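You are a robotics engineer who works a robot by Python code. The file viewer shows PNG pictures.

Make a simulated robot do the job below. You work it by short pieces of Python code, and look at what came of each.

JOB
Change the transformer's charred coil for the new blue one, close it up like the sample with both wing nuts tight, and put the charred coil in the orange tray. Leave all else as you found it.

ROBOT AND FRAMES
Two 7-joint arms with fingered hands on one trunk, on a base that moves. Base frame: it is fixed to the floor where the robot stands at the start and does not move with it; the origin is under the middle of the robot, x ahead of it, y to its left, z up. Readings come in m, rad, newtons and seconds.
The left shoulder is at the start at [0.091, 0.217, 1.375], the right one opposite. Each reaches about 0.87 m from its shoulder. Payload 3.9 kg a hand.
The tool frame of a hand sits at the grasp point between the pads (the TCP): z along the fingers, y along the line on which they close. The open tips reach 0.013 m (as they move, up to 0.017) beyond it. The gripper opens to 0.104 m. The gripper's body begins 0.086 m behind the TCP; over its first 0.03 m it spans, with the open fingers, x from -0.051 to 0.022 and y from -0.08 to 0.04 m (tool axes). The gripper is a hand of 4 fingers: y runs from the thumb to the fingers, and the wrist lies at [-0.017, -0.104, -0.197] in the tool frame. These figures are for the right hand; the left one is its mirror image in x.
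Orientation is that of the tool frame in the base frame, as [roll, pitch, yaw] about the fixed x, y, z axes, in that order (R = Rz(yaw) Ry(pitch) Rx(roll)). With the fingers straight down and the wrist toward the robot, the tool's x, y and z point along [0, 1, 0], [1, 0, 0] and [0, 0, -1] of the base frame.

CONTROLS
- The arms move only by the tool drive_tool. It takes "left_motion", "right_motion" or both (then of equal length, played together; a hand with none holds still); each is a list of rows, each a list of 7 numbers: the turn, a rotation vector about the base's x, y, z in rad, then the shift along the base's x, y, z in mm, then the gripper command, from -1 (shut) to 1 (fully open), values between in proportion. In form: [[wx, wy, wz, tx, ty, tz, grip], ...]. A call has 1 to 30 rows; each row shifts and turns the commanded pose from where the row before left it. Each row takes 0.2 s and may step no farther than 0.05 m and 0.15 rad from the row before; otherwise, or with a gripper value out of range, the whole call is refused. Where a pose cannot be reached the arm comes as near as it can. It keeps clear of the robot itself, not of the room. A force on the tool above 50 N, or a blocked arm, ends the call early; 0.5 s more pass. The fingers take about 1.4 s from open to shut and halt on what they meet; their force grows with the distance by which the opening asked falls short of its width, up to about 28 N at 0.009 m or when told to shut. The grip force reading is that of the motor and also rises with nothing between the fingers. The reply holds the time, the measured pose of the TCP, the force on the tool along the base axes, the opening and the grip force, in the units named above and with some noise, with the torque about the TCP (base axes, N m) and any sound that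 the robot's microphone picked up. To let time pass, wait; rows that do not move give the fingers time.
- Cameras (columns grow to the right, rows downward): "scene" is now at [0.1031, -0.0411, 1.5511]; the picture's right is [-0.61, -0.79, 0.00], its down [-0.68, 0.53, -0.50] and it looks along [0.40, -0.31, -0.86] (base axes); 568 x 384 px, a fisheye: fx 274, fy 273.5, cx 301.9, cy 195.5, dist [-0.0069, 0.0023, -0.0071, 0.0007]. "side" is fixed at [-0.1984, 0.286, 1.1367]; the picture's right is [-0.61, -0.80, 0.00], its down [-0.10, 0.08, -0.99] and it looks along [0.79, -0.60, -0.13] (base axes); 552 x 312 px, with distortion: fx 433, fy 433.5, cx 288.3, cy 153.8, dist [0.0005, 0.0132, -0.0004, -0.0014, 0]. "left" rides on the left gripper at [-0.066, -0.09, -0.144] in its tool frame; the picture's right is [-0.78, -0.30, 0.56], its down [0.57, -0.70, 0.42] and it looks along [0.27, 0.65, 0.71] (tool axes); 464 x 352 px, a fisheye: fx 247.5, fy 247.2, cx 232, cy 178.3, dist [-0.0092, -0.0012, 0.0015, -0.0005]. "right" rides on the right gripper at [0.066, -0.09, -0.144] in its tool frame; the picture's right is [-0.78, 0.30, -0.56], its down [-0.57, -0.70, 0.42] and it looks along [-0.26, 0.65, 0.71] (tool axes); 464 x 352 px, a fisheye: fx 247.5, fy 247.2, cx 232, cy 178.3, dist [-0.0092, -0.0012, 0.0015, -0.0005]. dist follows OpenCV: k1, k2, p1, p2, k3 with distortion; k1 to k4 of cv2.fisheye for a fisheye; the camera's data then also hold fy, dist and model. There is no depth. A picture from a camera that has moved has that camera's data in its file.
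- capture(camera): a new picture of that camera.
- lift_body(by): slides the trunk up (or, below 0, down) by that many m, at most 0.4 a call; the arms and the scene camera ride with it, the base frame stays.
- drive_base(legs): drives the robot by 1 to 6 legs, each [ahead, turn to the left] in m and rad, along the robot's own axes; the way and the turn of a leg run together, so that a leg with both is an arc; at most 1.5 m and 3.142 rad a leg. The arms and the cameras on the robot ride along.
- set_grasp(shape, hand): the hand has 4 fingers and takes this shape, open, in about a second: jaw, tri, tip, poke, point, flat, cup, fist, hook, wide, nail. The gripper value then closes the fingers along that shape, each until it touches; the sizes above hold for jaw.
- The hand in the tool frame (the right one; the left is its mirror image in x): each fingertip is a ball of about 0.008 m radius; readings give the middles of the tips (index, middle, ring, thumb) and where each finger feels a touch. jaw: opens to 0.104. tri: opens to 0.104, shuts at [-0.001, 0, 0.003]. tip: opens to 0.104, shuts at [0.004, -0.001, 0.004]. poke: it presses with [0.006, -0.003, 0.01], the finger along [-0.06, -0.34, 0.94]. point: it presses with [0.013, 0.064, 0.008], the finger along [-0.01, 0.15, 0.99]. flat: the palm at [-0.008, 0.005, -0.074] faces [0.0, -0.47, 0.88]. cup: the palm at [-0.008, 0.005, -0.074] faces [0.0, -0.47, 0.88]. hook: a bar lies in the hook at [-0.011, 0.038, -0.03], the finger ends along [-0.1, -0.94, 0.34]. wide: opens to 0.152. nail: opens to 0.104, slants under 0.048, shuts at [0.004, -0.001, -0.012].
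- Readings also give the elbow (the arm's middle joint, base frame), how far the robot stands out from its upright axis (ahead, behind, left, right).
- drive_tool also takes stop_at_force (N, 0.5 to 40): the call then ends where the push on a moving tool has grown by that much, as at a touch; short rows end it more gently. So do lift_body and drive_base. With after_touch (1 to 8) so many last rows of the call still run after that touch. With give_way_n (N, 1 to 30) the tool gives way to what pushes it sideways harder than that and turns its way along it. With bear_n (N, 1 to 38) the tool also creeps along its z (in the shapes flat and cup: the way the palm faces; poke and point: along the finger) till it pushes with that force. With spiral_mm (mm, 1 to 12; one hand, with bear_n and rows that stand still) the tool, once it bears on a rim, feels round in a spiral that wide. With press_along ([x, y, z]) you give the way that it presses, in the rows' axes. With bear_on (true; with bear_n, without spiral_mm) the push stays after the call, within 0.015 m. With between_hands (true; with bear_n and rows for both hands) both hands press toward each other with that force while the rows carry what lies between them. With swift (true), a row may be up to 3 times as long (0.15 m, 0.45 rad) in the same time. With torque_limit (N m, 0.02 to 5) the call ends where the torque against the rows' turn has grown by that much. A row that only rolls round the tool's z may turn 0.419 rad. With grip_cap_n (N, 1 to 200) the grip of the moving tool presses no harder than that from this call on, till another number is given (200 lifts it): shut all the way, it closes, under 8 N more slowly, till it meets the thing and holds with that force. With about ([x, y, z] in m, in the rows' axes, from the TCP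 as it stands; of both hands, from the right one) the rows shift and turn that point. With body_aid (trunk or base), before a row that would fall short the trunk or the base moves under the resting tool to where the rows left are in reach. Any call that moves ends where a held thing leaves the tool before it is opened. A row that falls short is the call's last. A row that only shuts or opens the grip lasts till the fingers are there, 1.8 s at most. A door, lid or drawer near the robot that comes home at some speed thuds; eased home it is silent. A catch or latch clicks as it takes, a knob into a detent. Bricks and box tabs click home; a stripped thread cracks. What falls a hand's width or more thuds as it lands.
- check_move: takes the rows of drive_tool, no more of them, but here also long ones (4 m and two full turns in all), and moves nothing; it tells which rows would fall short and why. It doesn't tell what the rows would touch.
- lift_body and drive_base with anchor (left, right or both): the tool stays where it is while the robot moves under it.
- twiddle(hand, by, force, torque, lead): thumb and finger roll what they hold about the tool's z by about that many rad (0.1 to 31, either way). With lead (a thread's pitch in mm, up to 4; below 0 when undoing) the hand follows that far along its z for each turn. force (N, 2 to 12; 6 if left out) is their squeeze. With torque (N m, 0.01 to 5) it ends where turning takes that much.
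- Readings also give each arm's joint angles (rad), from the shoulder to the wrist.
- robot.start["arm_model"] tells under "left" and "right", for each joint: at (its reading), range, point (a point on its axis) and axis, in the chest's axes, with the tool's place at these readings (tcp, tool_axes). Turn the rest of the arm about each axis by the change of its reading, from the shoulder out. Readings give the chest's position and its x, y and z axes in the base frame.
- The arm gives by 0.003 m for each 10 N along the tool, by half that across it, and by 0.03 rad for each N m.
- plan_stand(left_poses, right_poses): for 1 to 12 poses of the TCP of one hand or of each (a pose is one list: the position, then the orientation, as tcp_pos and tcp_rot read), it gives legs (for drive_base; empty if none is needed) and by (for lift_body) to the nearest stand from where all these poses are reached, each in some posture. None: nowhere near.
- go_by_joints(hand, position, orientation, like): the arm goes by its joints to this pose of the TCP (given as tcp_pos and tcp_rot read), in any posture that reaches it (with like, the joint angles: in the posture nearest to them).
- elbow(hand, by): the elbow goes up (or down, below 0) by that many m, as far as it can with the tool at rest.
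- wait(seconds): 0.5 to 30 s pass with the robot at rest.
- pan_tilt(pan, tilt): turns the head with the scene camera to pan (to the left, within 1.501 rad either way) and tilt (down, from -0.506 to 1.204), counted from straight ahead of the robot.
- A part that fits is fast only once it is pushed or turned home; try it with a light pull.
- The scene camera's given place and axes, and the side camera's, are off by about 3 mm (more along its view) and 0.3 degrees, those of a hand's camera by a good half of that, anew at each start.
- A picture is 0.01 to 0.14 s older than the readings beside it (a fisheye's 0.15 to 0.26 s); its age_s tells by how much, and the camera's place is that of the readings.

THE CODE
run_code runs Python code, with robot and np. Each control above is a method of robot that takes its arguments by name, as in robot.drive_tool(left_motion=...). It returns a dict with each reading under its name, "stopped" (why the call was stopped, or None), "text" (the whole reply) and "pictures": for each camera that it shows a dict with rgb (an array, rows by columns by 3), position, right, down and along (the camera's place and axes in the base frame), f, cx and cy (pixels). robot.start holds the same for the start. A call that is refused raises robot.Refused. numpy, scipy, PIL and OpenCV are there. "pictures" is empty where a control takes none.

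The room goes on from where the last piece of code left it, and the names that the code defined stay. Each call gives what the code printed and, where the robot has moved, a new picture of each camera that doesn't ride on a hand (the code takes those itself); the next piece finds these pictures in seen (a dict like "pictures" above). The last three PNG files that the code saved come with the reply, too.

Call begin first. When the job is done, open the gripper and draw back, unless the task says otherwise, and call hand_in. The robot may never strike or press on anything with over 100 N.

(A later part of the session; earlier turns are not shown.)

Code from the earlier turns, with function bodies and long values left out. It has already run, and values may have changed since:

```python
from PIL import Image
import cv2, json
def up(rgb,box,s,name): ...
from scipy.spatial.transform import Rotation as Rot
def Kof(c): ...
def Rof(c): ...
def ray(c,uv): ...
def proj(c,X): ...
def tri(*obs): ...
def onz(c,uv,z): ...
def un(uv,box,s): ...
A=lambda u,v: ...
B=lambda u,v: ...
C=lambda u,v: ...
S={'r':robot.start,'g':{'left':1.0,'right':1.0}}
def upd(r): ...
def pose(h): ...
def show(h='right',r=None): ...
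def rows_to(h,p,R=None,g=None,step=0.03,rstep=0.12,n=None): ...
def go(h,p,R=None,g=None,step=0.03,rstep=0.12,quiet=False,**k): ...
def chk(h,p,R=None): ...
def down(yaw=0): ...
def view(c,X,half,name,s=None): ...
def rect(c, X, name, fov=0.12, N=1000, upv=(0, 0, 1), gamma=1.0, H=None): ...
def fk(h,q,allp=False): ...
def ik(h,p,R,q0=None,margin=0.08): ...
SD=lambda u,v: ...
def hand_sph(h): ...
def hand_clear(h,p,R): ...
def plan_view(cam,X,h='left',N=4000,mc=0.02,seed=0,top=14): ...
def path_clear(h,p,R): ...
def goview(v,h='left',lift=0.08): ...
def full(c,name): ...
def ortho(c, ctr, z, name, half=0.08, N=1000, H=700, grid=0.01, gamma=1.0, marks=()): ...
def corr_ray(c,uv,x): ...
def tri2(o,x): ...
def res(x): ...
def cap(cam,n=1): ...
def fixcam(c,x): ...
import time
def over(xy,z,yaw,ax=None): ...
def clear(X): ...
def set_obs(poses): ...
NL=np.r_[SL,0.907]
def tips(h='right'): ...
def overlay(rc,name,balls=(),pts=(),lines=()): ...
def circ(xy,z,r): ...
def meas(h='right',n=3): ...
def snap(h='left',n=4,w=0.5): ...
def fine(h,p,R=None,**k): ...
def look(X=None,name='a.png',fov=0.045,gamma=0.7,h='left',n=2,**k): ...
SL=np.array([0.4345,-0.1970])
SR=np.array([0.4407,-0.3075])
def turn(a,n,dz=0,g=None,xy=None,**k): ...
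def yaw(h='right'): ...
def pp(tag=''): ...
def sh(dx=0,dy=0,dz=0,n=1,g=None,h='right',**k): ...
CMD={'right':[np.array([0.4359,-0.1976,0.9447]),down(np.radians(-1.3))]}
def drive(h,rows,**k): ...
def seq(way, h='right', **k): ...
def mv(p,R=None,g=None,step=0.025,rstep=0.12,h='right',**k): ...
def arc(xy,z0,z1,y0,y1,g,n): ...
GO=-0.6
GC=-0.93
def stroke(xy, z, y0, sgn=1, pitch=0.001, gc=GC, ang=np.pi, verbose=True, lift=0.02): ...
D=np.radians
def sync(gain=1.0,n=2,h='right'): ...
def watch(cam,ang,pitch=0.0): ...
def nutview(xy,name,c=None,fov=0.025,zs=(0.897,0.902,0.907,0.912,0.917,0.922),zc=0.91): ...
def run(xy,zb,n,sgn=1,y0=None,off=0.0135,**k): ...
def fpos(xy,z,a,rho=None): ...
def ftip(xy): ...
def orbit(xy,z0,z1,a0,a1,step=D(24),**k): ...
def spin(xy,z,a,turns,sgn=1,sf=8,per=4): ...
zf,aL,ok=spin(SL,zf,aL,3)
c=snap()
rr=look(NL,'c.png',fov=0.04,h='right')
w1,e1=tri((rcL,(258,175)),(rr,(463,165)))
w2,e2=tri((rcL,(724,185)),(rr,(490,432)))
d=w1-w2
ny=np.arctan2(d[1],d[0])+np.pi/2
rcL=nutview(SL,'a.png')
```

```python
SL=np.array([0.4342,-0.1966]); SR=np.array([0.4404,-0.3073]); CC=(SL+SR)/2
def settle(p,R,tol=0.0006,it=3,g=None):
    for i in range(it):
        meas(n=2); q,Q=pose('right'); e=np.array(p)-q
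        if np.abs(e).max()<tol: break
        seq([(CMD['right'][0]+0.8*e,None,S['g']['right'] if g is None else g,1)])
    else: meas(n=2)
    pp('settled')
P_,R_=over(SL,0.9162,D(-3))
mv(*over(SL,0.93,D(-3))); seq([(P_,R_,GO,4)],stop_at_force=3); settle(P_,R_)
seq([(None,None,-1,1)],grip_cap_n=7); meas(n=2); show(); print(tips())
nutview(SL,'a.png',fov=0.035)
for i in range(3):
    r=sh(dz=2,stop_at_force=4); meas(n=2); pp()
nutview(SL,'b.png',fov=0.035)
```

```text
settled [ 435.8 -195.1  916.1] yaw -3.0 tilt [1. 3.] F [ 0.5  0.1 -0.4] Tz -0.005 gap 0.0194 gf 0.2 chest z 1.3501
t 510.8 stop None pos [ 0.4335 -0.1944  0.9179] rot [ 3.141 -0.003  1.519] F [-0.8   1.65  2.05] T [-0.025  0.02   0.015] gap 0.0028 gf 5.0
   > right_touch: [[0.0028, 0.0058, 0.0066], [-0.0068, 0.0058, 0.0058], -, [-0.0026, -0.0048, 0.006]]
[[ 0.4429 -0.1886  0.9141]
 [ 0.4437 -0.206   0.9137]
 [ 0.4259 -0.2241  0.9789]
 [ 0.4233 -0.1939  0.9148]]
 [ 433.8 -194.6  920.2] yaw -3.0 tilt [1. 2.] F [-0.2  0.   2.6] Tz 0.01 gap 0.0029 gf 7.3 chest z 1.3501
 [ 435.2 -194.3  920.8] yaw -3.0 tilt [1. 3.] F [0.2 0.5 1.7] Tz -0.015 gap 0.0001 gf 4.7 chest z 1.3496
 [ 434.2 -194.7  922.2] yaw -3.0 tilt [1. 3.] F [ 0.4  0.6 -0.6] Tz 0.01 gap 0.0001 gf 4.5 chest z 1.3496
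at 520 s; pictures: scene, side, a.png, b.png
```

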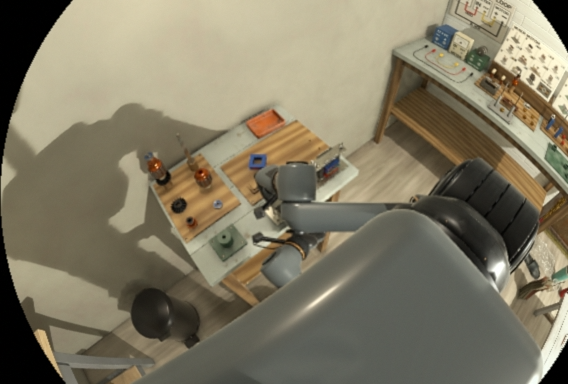

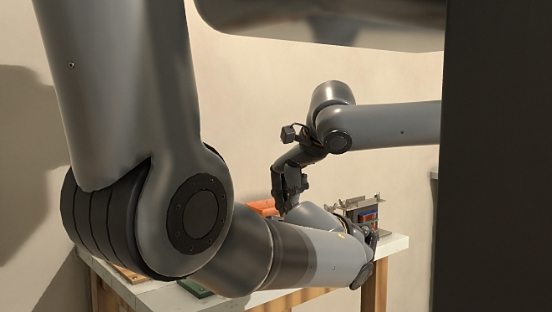

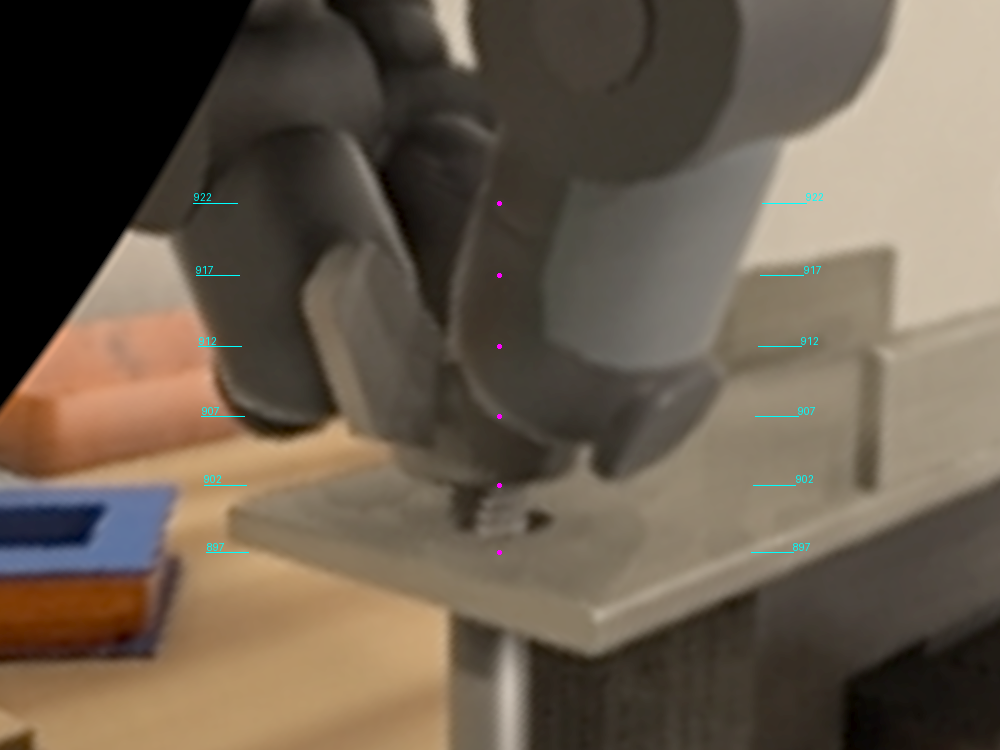

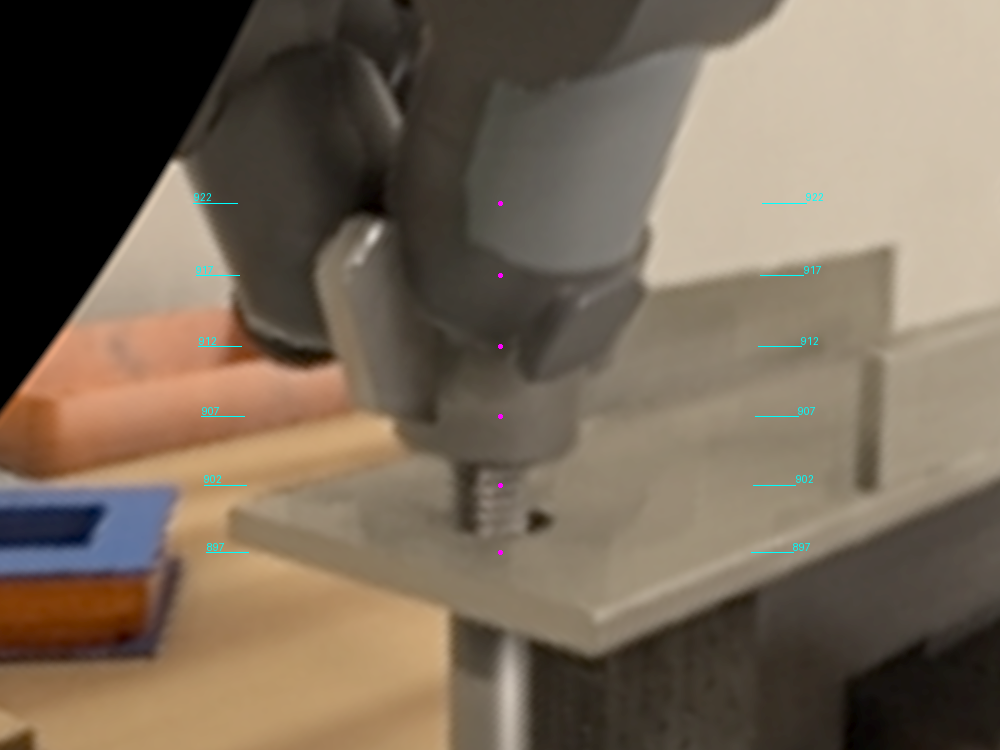

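```python
seq([(None,None,GO,1)]); sh(dz=40,n=4); print(sync())
def dither(a=3.0,n=10,rot=0.012,h='right'):
    p0,R0=CMD[h]; way=[]; g=S['g'][h]
    dirs=np.array([[1,1,1],[1,-1,1],[1,1,-1],[-1,1,1]],float)/np.sqrt(3)
    for i in range(n):
        k=(1-i/n)*(-1)**i; d=dirs[(i//2)%4]
        way.append((p0+d*k*a/1000,Rot.from_rotvec(np.roll(d,1)*k*rot)*R0,g,1))
    way.append((p0,R0,g,1)); return seq(way,h)
def err(): return ((pose('right')[0]-CMD['right'][0])*1000).round(1)
rng=np.random.default_rng(0)
for i in range(5):
    d=rng.normal(size=3)*4; sh(*d); meas(n=2); e1=err(); dither(); meas(n=3); print(e1,err())
```

```text
[-0.1379  0.1547  0.91  ]
[ 0.6 -0.5 -0.6] [-0.7 -0.4 -1.1]
[ 0.7 -1.1 -0.1] [ 0.9 -0.7 -0.4]
[-0.2 -0.1 -1.2] [-0.1 -0.1 -0.9]
[-0.1 -0.5 -0.5] [-0.3 -0.4 -0.7]
[-0.6  0.4 -0.2] [-1.1  0.6 -0.2]
at 551 s; pictures: scene, side
```

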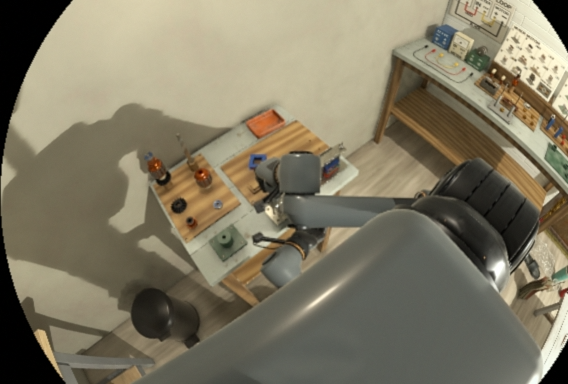

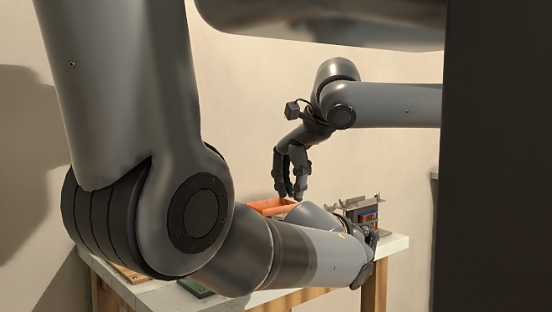

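```python
for i in range(6): upd(robot.wait(seconds=0.5)); print(err(),end=' ')
print()
for i in range(8): sh(dy=0.5); meas(n=2); print('y',err())
for i in range(8): sh(dz=0.25,n=6); meas(n=1); print('z small rows',err())
for i in range(8): sh(dz=0.25,dx=6*(-1)**i,n=6,stop_at_force=8); meas(n=1); print('z sf',err())
```

```text
[-1.1  0.5 -0.2] [-1.1  0.6 -0.2] [-1.1  0.5 -0.2] [-1.1  0.6 -0.2] [-1.1  0.6 -0.2] [-1.1  0.6 -0.2] 
y [-0.6 -0.8 -1.4]
y [0.5 0.1 0.4]
y [-0.3  0.9  0.3]
y [-0.3  0.4  0.3]
y [ 0.6  0.5 -0.6]
y [ 0.6 -0.1 -0.7]
y [ 0.2  0.2 -0.2]
y [ 0.2 -0.3 -0.2]
z small rows [ 0.2 -0.3 -0.5]
z small rows [ 0.2 -0.3 -0.7]
z small rows [ 0.2 -0.3 -1. ]
z small rows [ 0.2 -0.3 -1.2]
z small rows [ 0.2 -0.3 -1.5]
z small rows [ 0.2 -0.3 -1.7]
z small rows [ 0.2 -0.3 -2. ]
z small rows [ 0.2 -0.3 -2.2]
z sf [-0.5  0.5 -2.5]
z sf [-1.4  0.6 -3.3]
z sf [ 0.2 -0.2 -3.7]
z sf [ 0.3 -1.1 -3.2]
z sf [-1.  -0.1 -3.3]
z sf [ 0.4  0.3 -5.2]
z sf [-0.9  0.2 -4. ]
z sf [ 1.1 -0.6 -4.8]
at 596 s; pictures: scene, side
```

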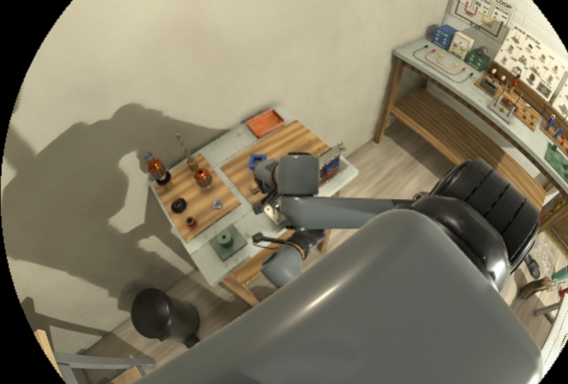

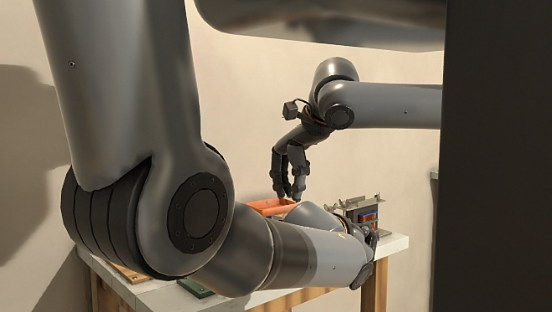

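```python
def seq(way,h='right',**k):
    pc,Rc=CMD[h]; p0,R0=pc,Rc; rows=[]
    for p,R,g,n in way:
        p=p0 if p is None else np.array(p); R=R0 if R is None else R; w=(R*R0.inv()).as_rotvec()
        for i in range(1,n+1):
            pt=p0+(p-p0)*i/n; Rt=Rot.from_rotvec(w*i/n)*R0
            d=np.round((pt-pc)*1000,1); ww=np.round((Rt*Rc.inv()).as_rotvec(),3)
            rows.append(list(ww)+list(d)+[g]); pc=pc+d/1000; Rc=Rot.from_rotvec(ww)*Rc
        p0,R0=p,R
    return drive(h,rows,**k)
def sh(dx=0,dy=0,dz=0,n=1,g=None,h='right',**k):
    return seq([(CMD[h][0]+np.array([dx,dy,dz])/1000,None,S['g'][h] if g is None else g,n)],h,**k)
def jig(n=6,cam=None,h='right'):
    out=[]
    for i in range(n):
        r=sh(dz=0.1*(-1)**i,h=h); e=(pose(h)[0]-CMD[h][0],(pose(h)[1]*CMD[h][1].inv()).as_rotvec())
        out.append((e,r,robot.capture(camera=cam)['pictures'][cam] if cam else None))
    return out
def sync(n=8,h='right'):
    o=jig(n,h=h); e=np.array([q[0][0] for q in o]); w=np.mean([q[0][1] for q in o],0)
    CMD[h]=[CMD[h][0]+e.mean(0),Rot.from_rotvec(w)*CMD[h][1]]; return (e.mean(0)*1000).round(2),(e.std(0)*1000).round(2),(w*1000).round(1)
t0=time.time(); print(sync()); print(sync()); print(time.time()-t0)
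o=jig(8,'left'); print(np.array([q[2]['position'] for q in o])*1000); print(np.array([q[2]['along'] for q in o])*1000)
mv(*over(SL,0.95,D(-3))); print(sync())
```

```text
(array([ 1.22, -0.59, -4.87]), array([0.  , 0.03, 0.05]), array([ 3.1,  2. , -3. ]))
(array([ 0.  , -0.01,  0.  ]), array([0.  , 0.  , 0.05]), array([-0., -0.,  0.]))
8.06406307220459
[[ 355.4 -118.9  932.2]
 [ 355.4 -118.9  932.2]
 [ 355.4 -118.9  932.2]
 [ 355.4 -118.9  932.2]
 [ 355.4 -118.9  932.1]
 [ 355.4 -118.9  932.2]
 [ 355.4 -118.9  932.2]
 [ 355.4 -118.9  932.2]]
[[  27.2 -949.1 -313.7]
 [  27.2 -949.1 -313.7]
 [  27.2 -949.1 -313.7]
 [  27.2 -949.1 -313.7]
 [  27.2 -949.1 -313.7]
 [  27.2 -949.1 -313.7]
 [  27.2 -949.1 -313.7]
 [  27.2 -949.1 -313.7]]
(array([-2.4 ,  1.62,  0.82]), array([0.  , 0.04, 0.07]), array([ 6.,  1., -2.]))
at 606 s; pictures: scene, side
```

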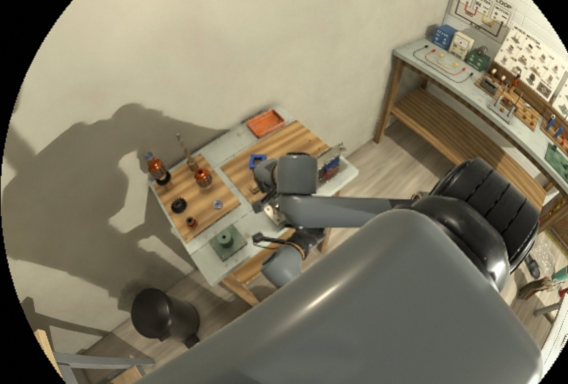

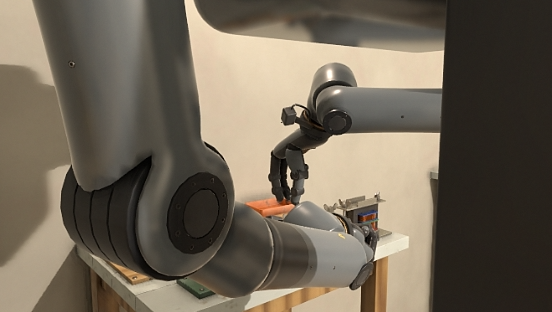

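```python
mv(*over(SL,0.94,D(-3)))
upd(robot.wait(seconds=0.6)); cfix=snap(n=1); Xf=tips()[3]
def grabr(X,fov=0.02):
    c=dict(cfix); q=robot.capture(camera='left')['pictures']['left']; c['rgb']=q['rgb']; return rect(c,X,None,fov,N=400,H=400),q
ref,_=grabr(Xf); g0=cv2.cvtColor(ref['rgb'],cv2.COLOR_RGB2GRAY).astype(np.float32); Image.fromarray(ref['rgb']).save('a.png')
p00=pose('right')[0]; c00=CMD['right'][0].copy()
for i in range(10):
    sh(dz=0.6*(-1)**i); upd(robot.wait(seconds=0.6)); rc,q=grabr(Xf)
    g1=cv2.cvtColor(rc['rgb'],cv2.COLOR_RGB2GRAY).astype(np.float32)
    m=cv2.matchTemplate(g1,g0[60:290,80:320],cv2.TM_CCOEFF_NORMED); _,_,_,l=cv2.minMaxLoc(m)
    dm=(pose('right')[0]-p00)*1000; dc=(CMD['right'][0]-c00)*1000
    print('img',(np.array(l)-[80,60])*0.1,'read',round(dm@ref['right'],2),round(dm@ref['down'],2),'cmd',round(dc@ref['right'],2),round(dc@ref['down'],2),'Lcam',(q['position']*1000).round(1))
```

```text
img [0. 0.] read 0.0 0.0 cmd 0.0 -0.6 Lcam [ 355.4 -118.9  932.2]
img [0. 0.] read 0.0 0.0 cmd 0.0 0.0 Lcam [ 355.4 -118.8  932.1]
img [0. 0.] read 0.0 0.0 cmd 0.0 -0.6 Lcam [ 355.4 -118.8  932.1]
img [0. 0.] read 0.0 0.0 cmd 0.0 0.0 Lcam [ 355.4 -118.9  932.2]
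img [0. 0.] read 0.0 0.0 cmd 0.0 -0.6 Lcam [ 355.4 -118.9  932.2]
img [0. 0.] read 0.0 0.0 cmd 0.0 0.0 Lcam [ 355.4 -118.8  932.1]
img [0. 0.] read 0.0 0.0 cmd 0.0 -0.6 Lcam [ 355.4 -118.9  932.2]
img [0. 0.] read 0.0 0.0 cmd 0.0 0.0 Lcam [ 355.4 -118.9  932.2]
img [0. 0.] read 0.0 0.0 cmd 0.0 -0.6 Lcam [ 355.4 -118.9  932.2]
img [0. 0.] read 0.0 0.0 cmd 0.0 0.0 Lcam [ 355.4 -118.9  932.1]
at 617 s; pictures: scene, side, a.png
```

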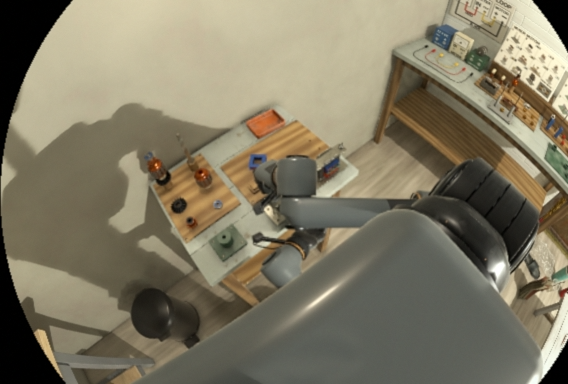

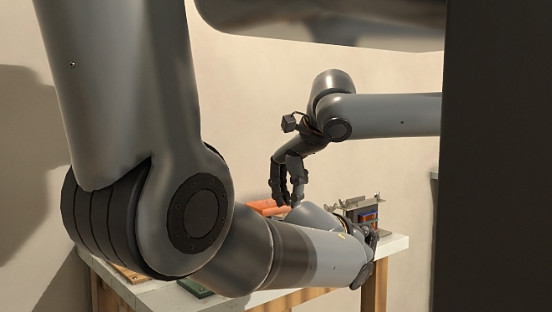

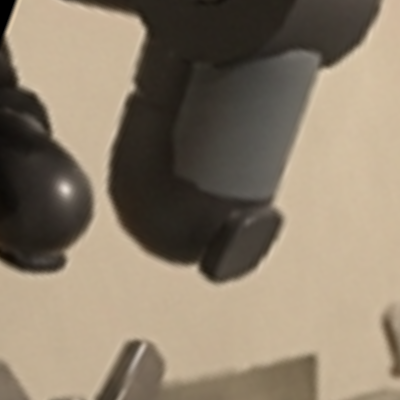

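```python
def subpix(m,l):
    x,y=l; f=lambda a,b,c:0.5*(a-c)/(a-2*b+c)
    return np.array([x+f(m[y,x-1],m[y,x],m[y,x+1]),y+f(m[y-1,x],m[y,x],m[y+1,x])])
for d in [(0,0,2),(0,0,-2),(2,0,0),(-2,0,0),(0,2,0),(0,-2,0),(0,0,2),(0,0,-2),(2,0,0),(-2,0,0),(0,.5,0),(0,.5,0),(0,.5,0),(0,.5,0)]:
    sh(*d); upd(robot.wait(seconds=0.6)); rc,q=grabr(Xf)
    g1=cv2.cvtColor(rc['rgb'],cv2.COLOR_RGB2GRAY).astype(np.float32)
    m=cv2.matchTemplate(g1,g0[60:290,95:320],cv2.TM_CCOEFF_NORMED); _,_,_,l=cv2.minMaxLoc(m)
    dm=(pose('right')[0]-p00)*1000; dc=(CMD['right'][0]-c00)*1000
    print('img',((subpix(m,l)-[95,60])*0.1).round(2),'read',round(dm@ref['right'],2),round(dm@ref['down'],2),'cmd',round(dc@ref['right'],2),round(dc@ref['down'],2),'Lcam',(q['position']*1000).round(1))
```

```text
img [ 0.05 -1.91] read -0.42 -2.84 cmd 0.0 -2.0 Lcam [ 355.4 -118.9  932.2]
img [0.05 0.26] read -0.38 0.79 cmd 0.0 0.0 Lcam [ 355.4 -118.9  932.1]
img [-1.12  0.36] read -1.81 0.62 cmd -1.58 0.04 Lcam [ 355.4 -118.8  932.1]
img [0.36 0.53] read -0.81 0.17 cmd 0.0 0.0 Lcam [ 355.4 -118.8  932.2]
img [-1.47  0.65] read -2.02 0.09 cmd -1.22 -0.05 Lcam [ 355.4 -118.8  932.2]
img [-0.03  0.86] read 0.53 -0.22 cmd 0.0 0.0 Lcam [ 355.4 -118.9  932.2]
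img [-0.05 -1.48] read -1.13 -2.65 cmd 0.0 -2.0 Lcam [ 355.4 -118.9  932.2]
img [-0.03 -0.33] read -0.22 -0.5 cmd 0.0 0.0 Lcam [ 355.4 -118.9  932.2]
img [-1.77 -0.16] read -2.95 -0.48 cmd -1.58 0.04 Lcam [ 355.4 -118.8  932.1]
img [-0.34 -0.02] read -1.39 -0.43 cmd 0.0 0.0 Lcam [ 355.4 -118.9  932.2]
img [-0.38 -0.01] read -1.39 -0.33 cmd -0.31 -0.01 Lcam [ 355.4 -118.9  932.1]
img [-0.13  1.19] read -0.11 0.74 cmd -0.61 -0.02 Lcam [ 355.4 -118.9  932.2]
img [-1.13  0.26] read -0.56 -0.05 cmd -0.92 -0.04 Lcam [ 355.4 -118.9  932.2]
img [-0.93  0.41] read -1.41 -0.67 cmd -1.22 -0.05 Lcam [ 355.4 -118.9  932.2]
at 633 s; pictures: scene, side
```

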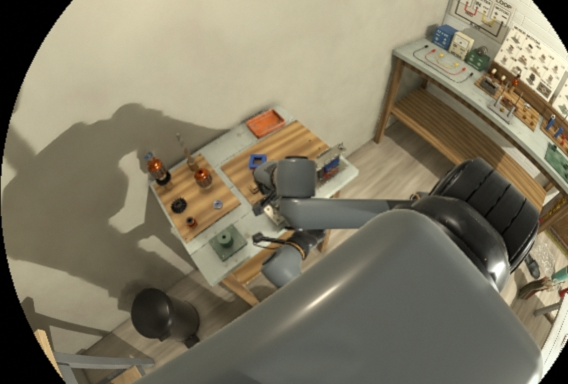

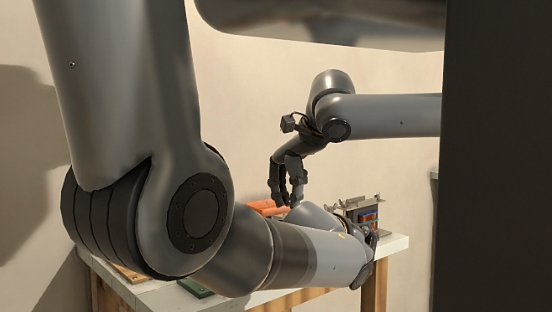

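```python
def sync(n=8,h='right',a=2.0,cam=None):
    ds=[(0,0,a),(0,0,-a),(a,0,0),(-a,0,0),(0,a,0),(0,-a,0),(-a,0,0),(a,0,0),(0,-a,0),(0,a,0)]
    e=[];w=[]
    for i in range(n):
        sh(*ds[i%10],h=h); upd(robot.wait(seconds=0.5)); p,R=pose(h); e.append(p-CMD[h][0]); w.append((R*CMD[h][1].inv()).as_rotvec())
    e=np.array(e); w=np.mean(w,0)
    CMD[h]=[CMD[h][0]+e.mean(0),Rot.from_rotvec(w)*CMD[h][1]]; return (e.mean(0)*1000).round(2),(e.std(0)*1000).round(2),(w*1000).round(1)
print(sync(10))
AX=np.array([-0.0012,0.0008,0])
def touches():
    l=[l for l in S['r']['text'].split('\n') if l.startswith('right_touch')]
    if not l: return [None]*4
    return [None if t is None else np.array(t) for t in eval(l[0].split(':',1)[1].replace(', -,',', None,').replace(', -,',', None,').replace('[-,','[None,').replace(', -]',', None]'))]
mv(*over(SL,0.93,D(-3))); seq([(*over(SL,0.9145,D(-3)),GO,4)],stop_at_force=3); meas(n=1); pp()
seq([(None,None,-1,1)],grip_cap_n=6); meas(n=2); pp(); print(touches()); print(S['r']['right_fingertips'])
nutview(SL,'a.png',fov=0.035)
for i in range(3):
    r=sh(dz=2.5,stop_at_force=4); meas(n=1); pp()
print(touches())
nutview(SL,'b.png',fov=0.035)
```

```text
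(array([ 1.01, -0.81, -0.54]), array([0.64, 0.56, 0.52]), array([-7.1, -1.5,  8. ]))
 [ 432.6 -195.7  915.5] yaw -3.0 tilt [-5. -1.] F [0. 0. 0.] Tz -0.04 gap 0.0197 gf 0.1 chest z 1.3499
 [ 434.1 -193.6  914.5] yaw -3.1 tilt [-5.  0.] F [2.8 1.2 0.6] Tz 0.03 gap 0.0047 gf 6.4 chest z 1.3499
[array([0.0035, 0.0045, 0.005 ]), array([-0.0094,  0.0047,  0.0045]), None, array([-0.0008, -0.0043,  0.0041])]
[[ 0.0083  0.0083  0.0054]
 [-0.0104  0.0107  0.0044]
 [-0.0298 -0.0051 -0.0637]
 [ 0.0001 -0.0112  0.0023]]
 [ 434.1 -195.9  915.8] yaw -3.0 tilt [-7. -1.] F [ 2.5  2.8 -0.8] Tz 0.01 gap 0.0031 gf 6.1 chest z 1.3498
 [ 434.2 -195.9  918.6] yaw -3.0 tilt [-9. -1.] F [ 2.   2.7 -0.7] Tz 0.0 gap 0.0053 gf 5.4 chest z 1.3498
 [ 433.1 -195.5  921.8] yaw -3.1 tilt [-6. -2.] F [1.5 0.6 2.3] Tz 0.04 gap 0.0051 gf 6.0 chest z 1.3498
[array([0.0045, 0.0039, 0.0064]), array([-0.0076,  0.0038,  0.0056]), None, array([ 0.0012, -0.006 ,  0.0064])]
at 655 s; pictures: scene, side, a.png, b.png
```

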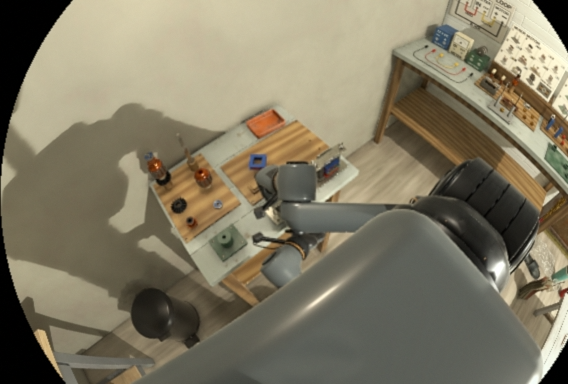

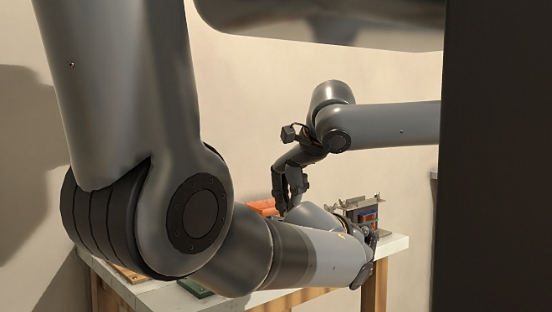

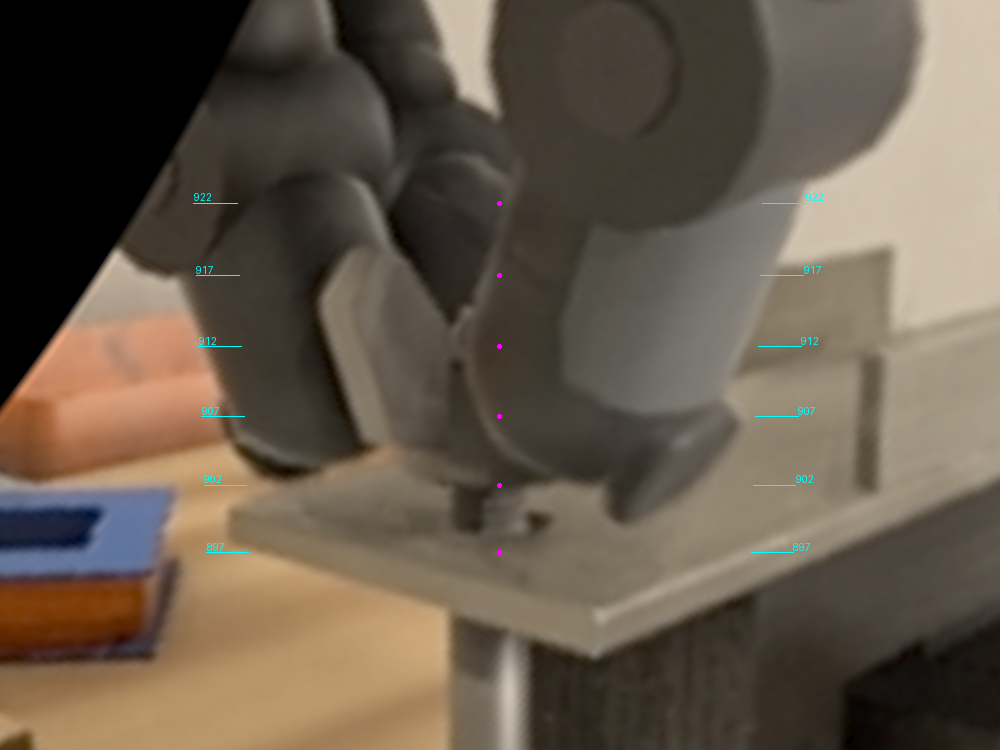

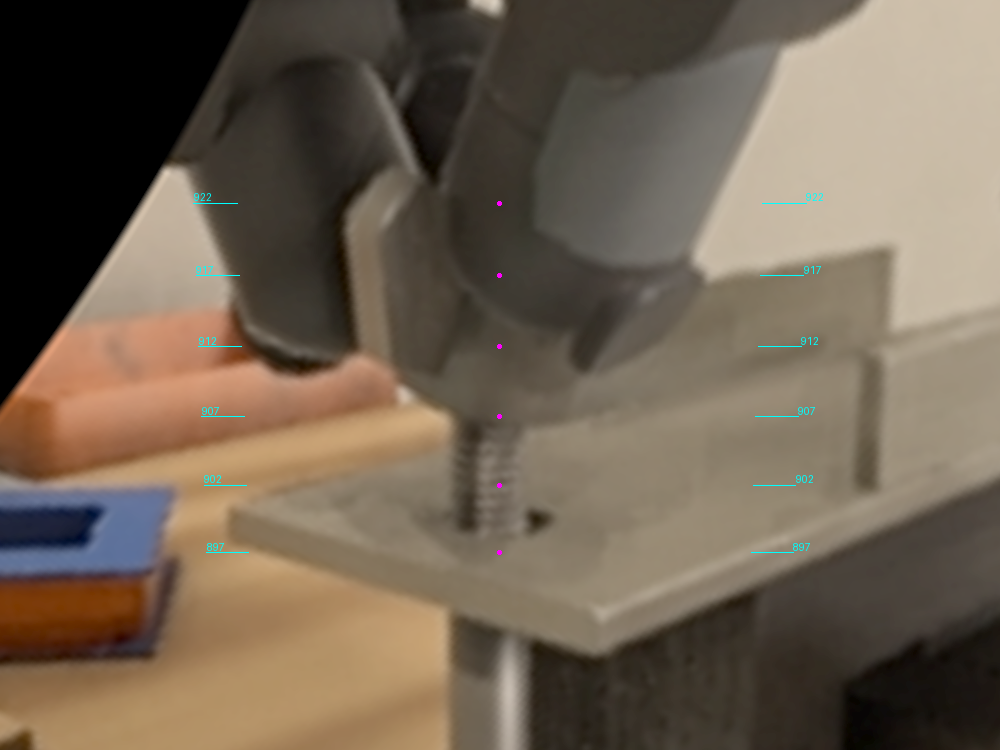

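```python
sh(dz=-3,stop_at_force=5); seq([(None,None,GO,1)]); sh(dz=40,n=4)
r=upd(robot.set_grasp(shape='tip',hand='right')); S['g']['right']=1
for g in (-0.6,-0.8,-0.9,-0.95):
    seq([(None,None,g,1)]); meas(n=3); print(g,S['r']['right_finger_gap'],S['r']['right_fingertips'][[0,3]].ravel(),S['r']['right_gripper_force'])
seq([(None,None,-0.7,1)])
print(sync())
c=snap(); rcL=nutview(SL,'a.png',c); rr=look(NL,'b.png',fov=0.04,h='right')
```

```text
-0.6 0.0221 [ 0.0091  0.0172  0.0044  0.0004 -0.0202  0.0026] 0.1
-0.8 0.0117 [ 0.0079  0.012   0.0033 -0.0001 -0.0139  0.0033] 0.1
-0.9 0.0048 [ 0.0082  0.01    0.005  -0.0001 -0.0104  0.0029] 0.1
-0.95 0.0027 [ 0.0073  0.0088  0.0038 -0.0008 -0.01    0.0029] 0.0
(array([-0.15, -0.07, -0.29]), array([0.86, 0.63, 0.78]), array([-1.8,  7.3, -1. ]))
at 685 s; pictures: scene, side, a.png, b.png
```

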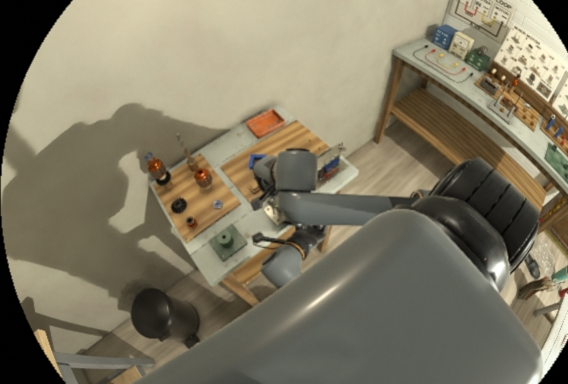

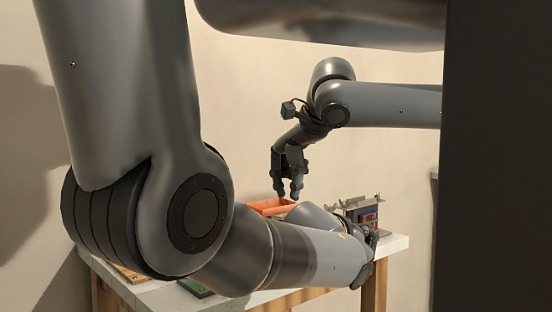

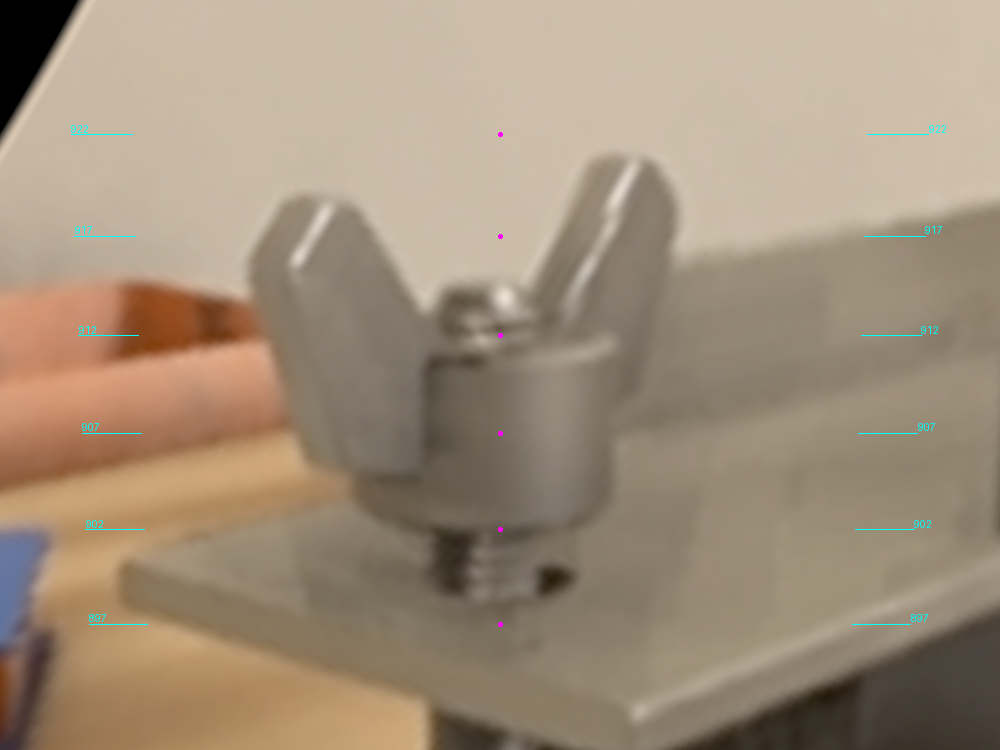

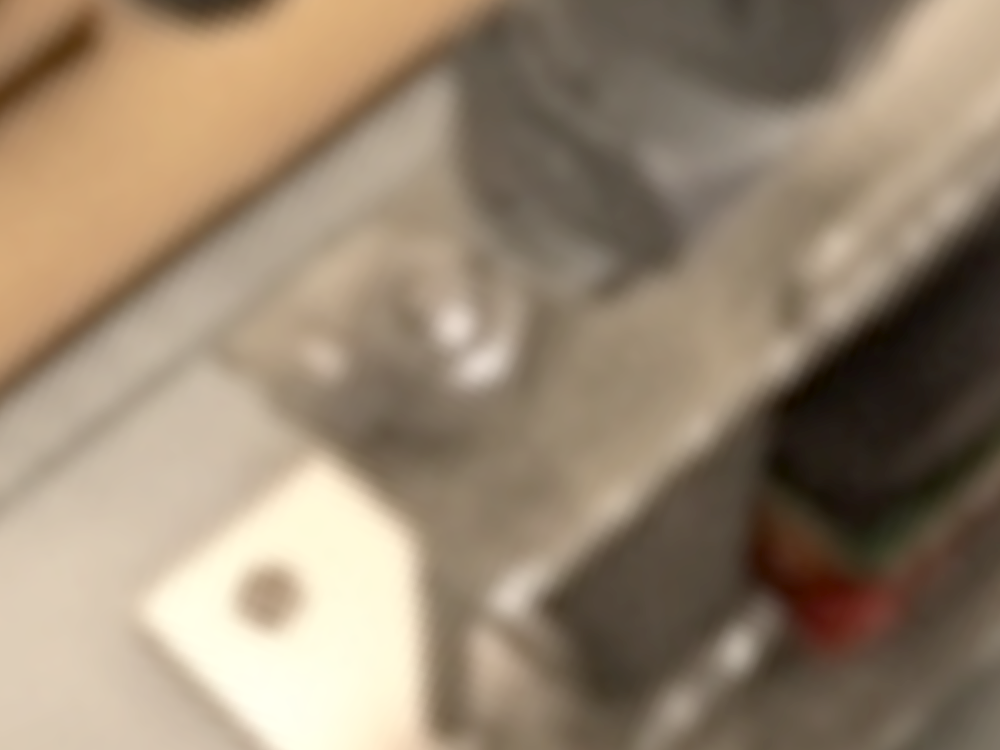

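```python
PIN=np.array([0.0035,-0.0005,0.0035])
def wingpose(xy,zb,az,r=0.0115,h=0.012):
    R=down(az-D(90)-D(24)); return np.array([xy[0]+r*np.cos(az),xy[1]+r*np.sin(az),zb+h])-R.apply(PIN),R
mv(*wingpose(SL,0.93,D(94)),g=-0.7)
seq([(*wingpose(SL,0.9035,D(94)),-0.7,5)],stop_at_force=3); meas(n=1); pp()
seq([(None,None,-1,1)],grip_cap_n=6); meas(n=2); pp(); print(touches()); print(S['r']['right_fingertips'][[0,3]])
nutview(SL,'a.png',fov=0.035)
for i in range(3):
    r=sh(dz=2.5,stop_at_force=4); meas(n=1); pp()
print(touches())
nutview(SL,'b.png',fov=0.035)
```

```text
[ 432.  -188.2  918.8] yaw -20.0 tilt [6. 6.] F [ 0.8  0.2 -0.8] Tz -0.02 gap 0.0139 gf 0.1 chest z 1.3506
 [ 433.2 -188.8  918.3] yaw -20.0 tilt [8. 6.] F [0.4 0.8 0.2] Tz -0.025 gap 0.0 gf 5.6 chest z 1.3497
[array([0.0053, 0.0009, 0.0037]), None, None, array([ 0.0021, -0.0007,  0.0022])]
[[ 0.0065  0.0062  0.0035]
 [-0.0017 -0.0069  0.0034]]
   STOP: stopped in row 1 (right hand): the force on the tool changed by as much as was asked; the commanded pose now lies on the row's line, as far along as the tool got
 [ 432.  -187.9  918.2] yaw -20.0 tilt [8. 6.] F [ 0.   1.  -1.2] Tz -0.02 gap 0.0 gf 6.2 chest z 1.3497
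 [ 433.2 -188.1  923. ] yaw -19.9 tilt [4. 5.] F [-0.1  0.  -0.2] Tz 0.01 gap 0.0 gf 6.7 chest z 1.3497
 [ 433.  -188.6  926.2] yaw -19.9 tilt [4. 5.] F [0.5 0.1 0.2] Tz 0.05 gap 0.0 gf 6.0 chest z 1.3497
[array([0.0048, 0.001 , 0.0047]), None, None, array([ 0.0026, -0.0012,  0.0029])]
at 698 s; pictures: scene, side, a.png, b.png
```

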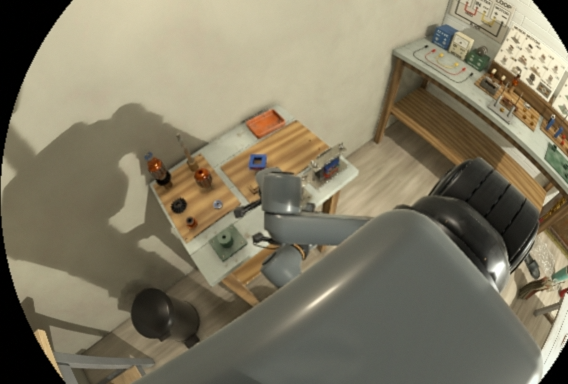

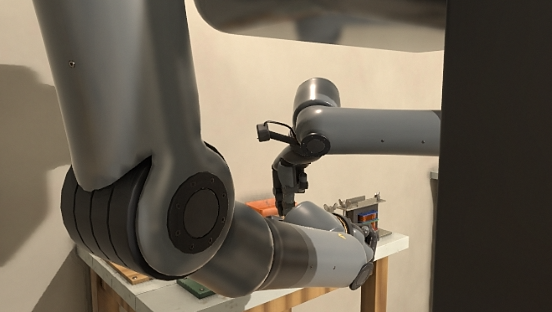

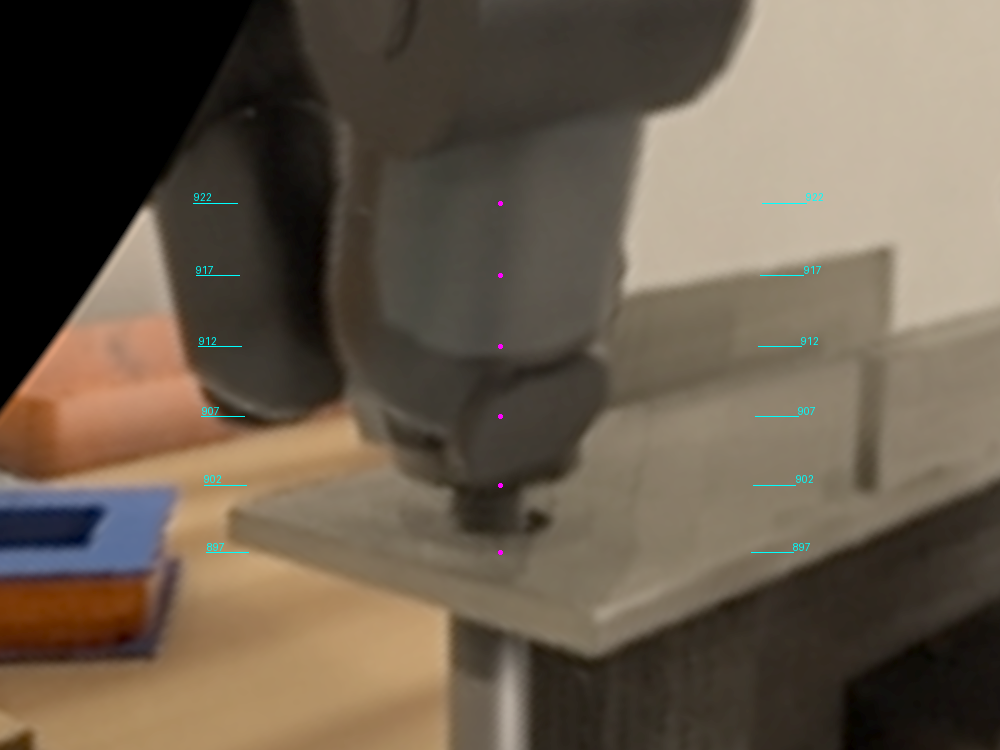

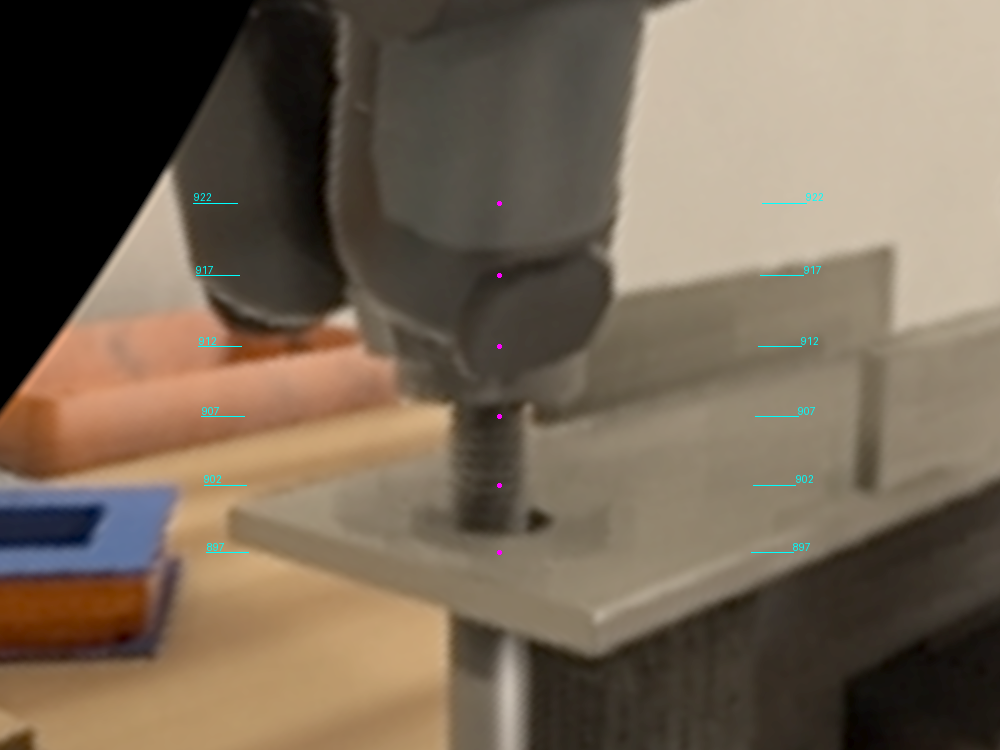

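```python
sh(dz=10,n=5); meas(n=2); pp(); print(touches())
nutview(SL,'a.png',fov=0.035,zc=0.92,zs=(0.907,0.912,0.917,0.922,0.927,0.932))
rr=look(np.r_[SL,0.925],'b.png',fov=0.04,h='right')
print(CMD['right'][0])
```

```text
[ 433.7 -188.2  934.3] yaw -19.9 tilt [4. 5.] F [-0.1 -0.3 -0.4] Tz 0.01 gap 0.0 gf 5.9 chest z 1.3497
[array([0.004 , 0.0012, 0.0043]), None, None, array([ 0.003 , -0.0016,  0.0037])]
[ 0.432  -0.1879  0.9332]
at 704 s; pictures: scene, side, a.png, b.png
```

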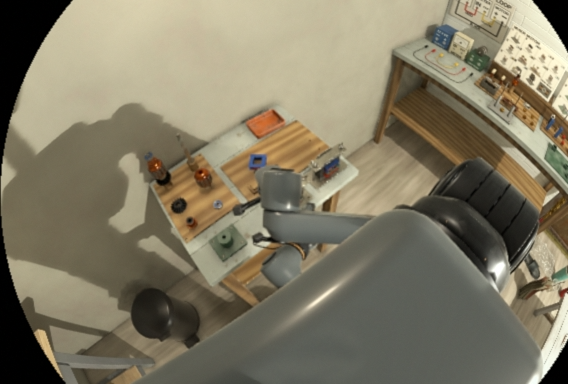

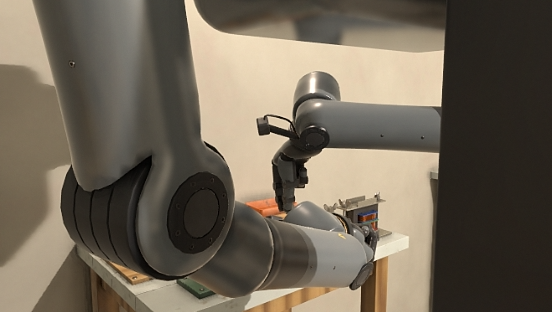

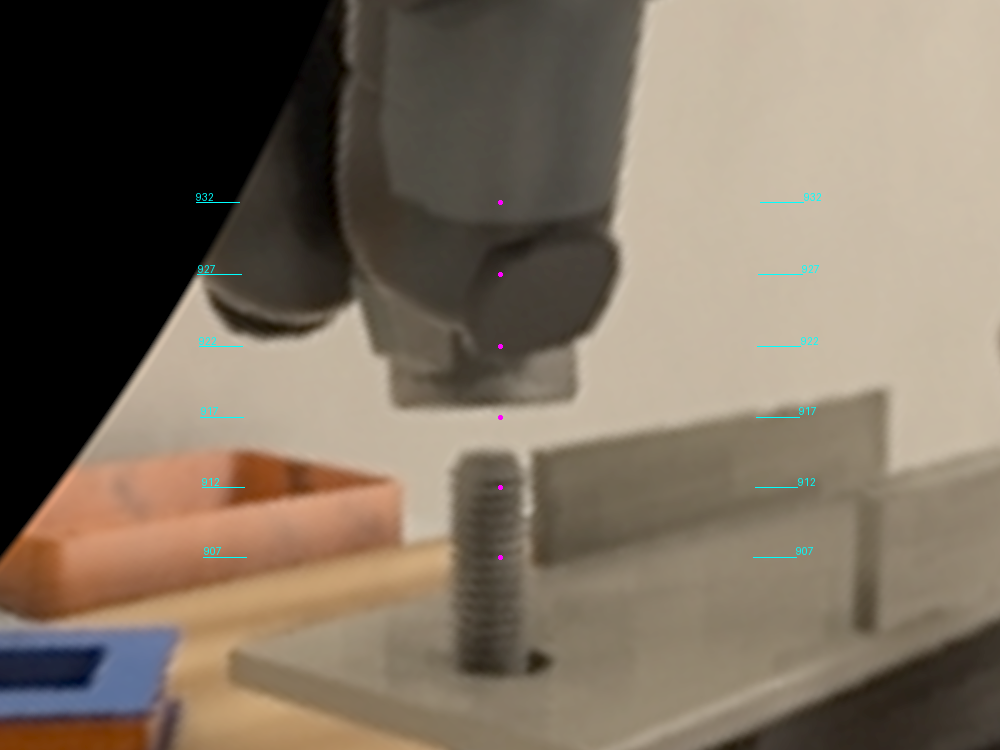

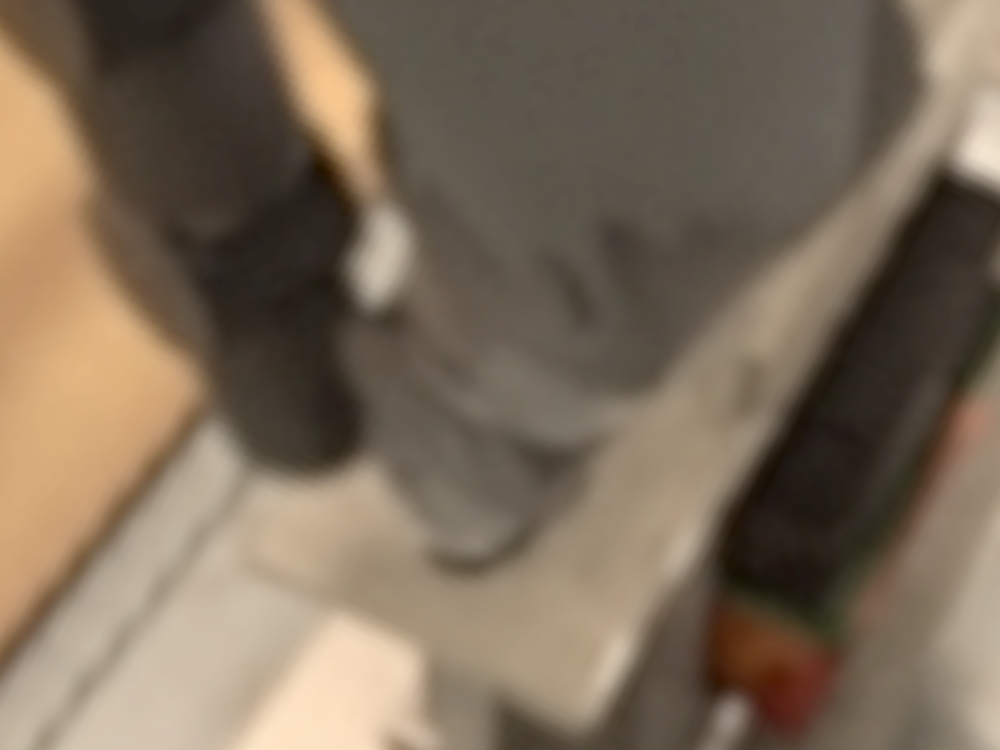

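```python
sh(dz=30,n=4)
PL=np.array([0.548,-0.262])
mv(*wingpose(PL,0.95,D(94)),step=0.015); mv(*wingpose(PL,0.87,D(94)),step=0.012); print(sync(6))
mv(*wingpose(PL,0.836,D(94)),step=0.005,stop_at_force=4); meas(n=1); pp(); print(touches())
c=snap(); nutview(PL,'a.png',c,fov=0.04,zc=0.84,zs=(0.825,0.83,0.835,0.84,0.845))
rr=look(np.r_[PL,0.84],'b.png',fov=0.05,h='right')
```

```text
(array([ 1.18, -0.8 ,  1.78]), array([0.43, 0.44, 0.56]), array([ 1.3,  2.4, -6. ]))
 [ 546.3 -254.2  851.9] yaw -19.9 tilt [-1.  1.] F [ 0.  -0.9 -0.1] Tz 0.02 gap 0.0 gf 6.0 chest z 1.3498
[array([0.0048, 0.0012, 0.0035]), None, None, array([ 0.003 , -0.0011,  0.0033])]
at 722 s; pictures: scene, side, a.png, b.png
```

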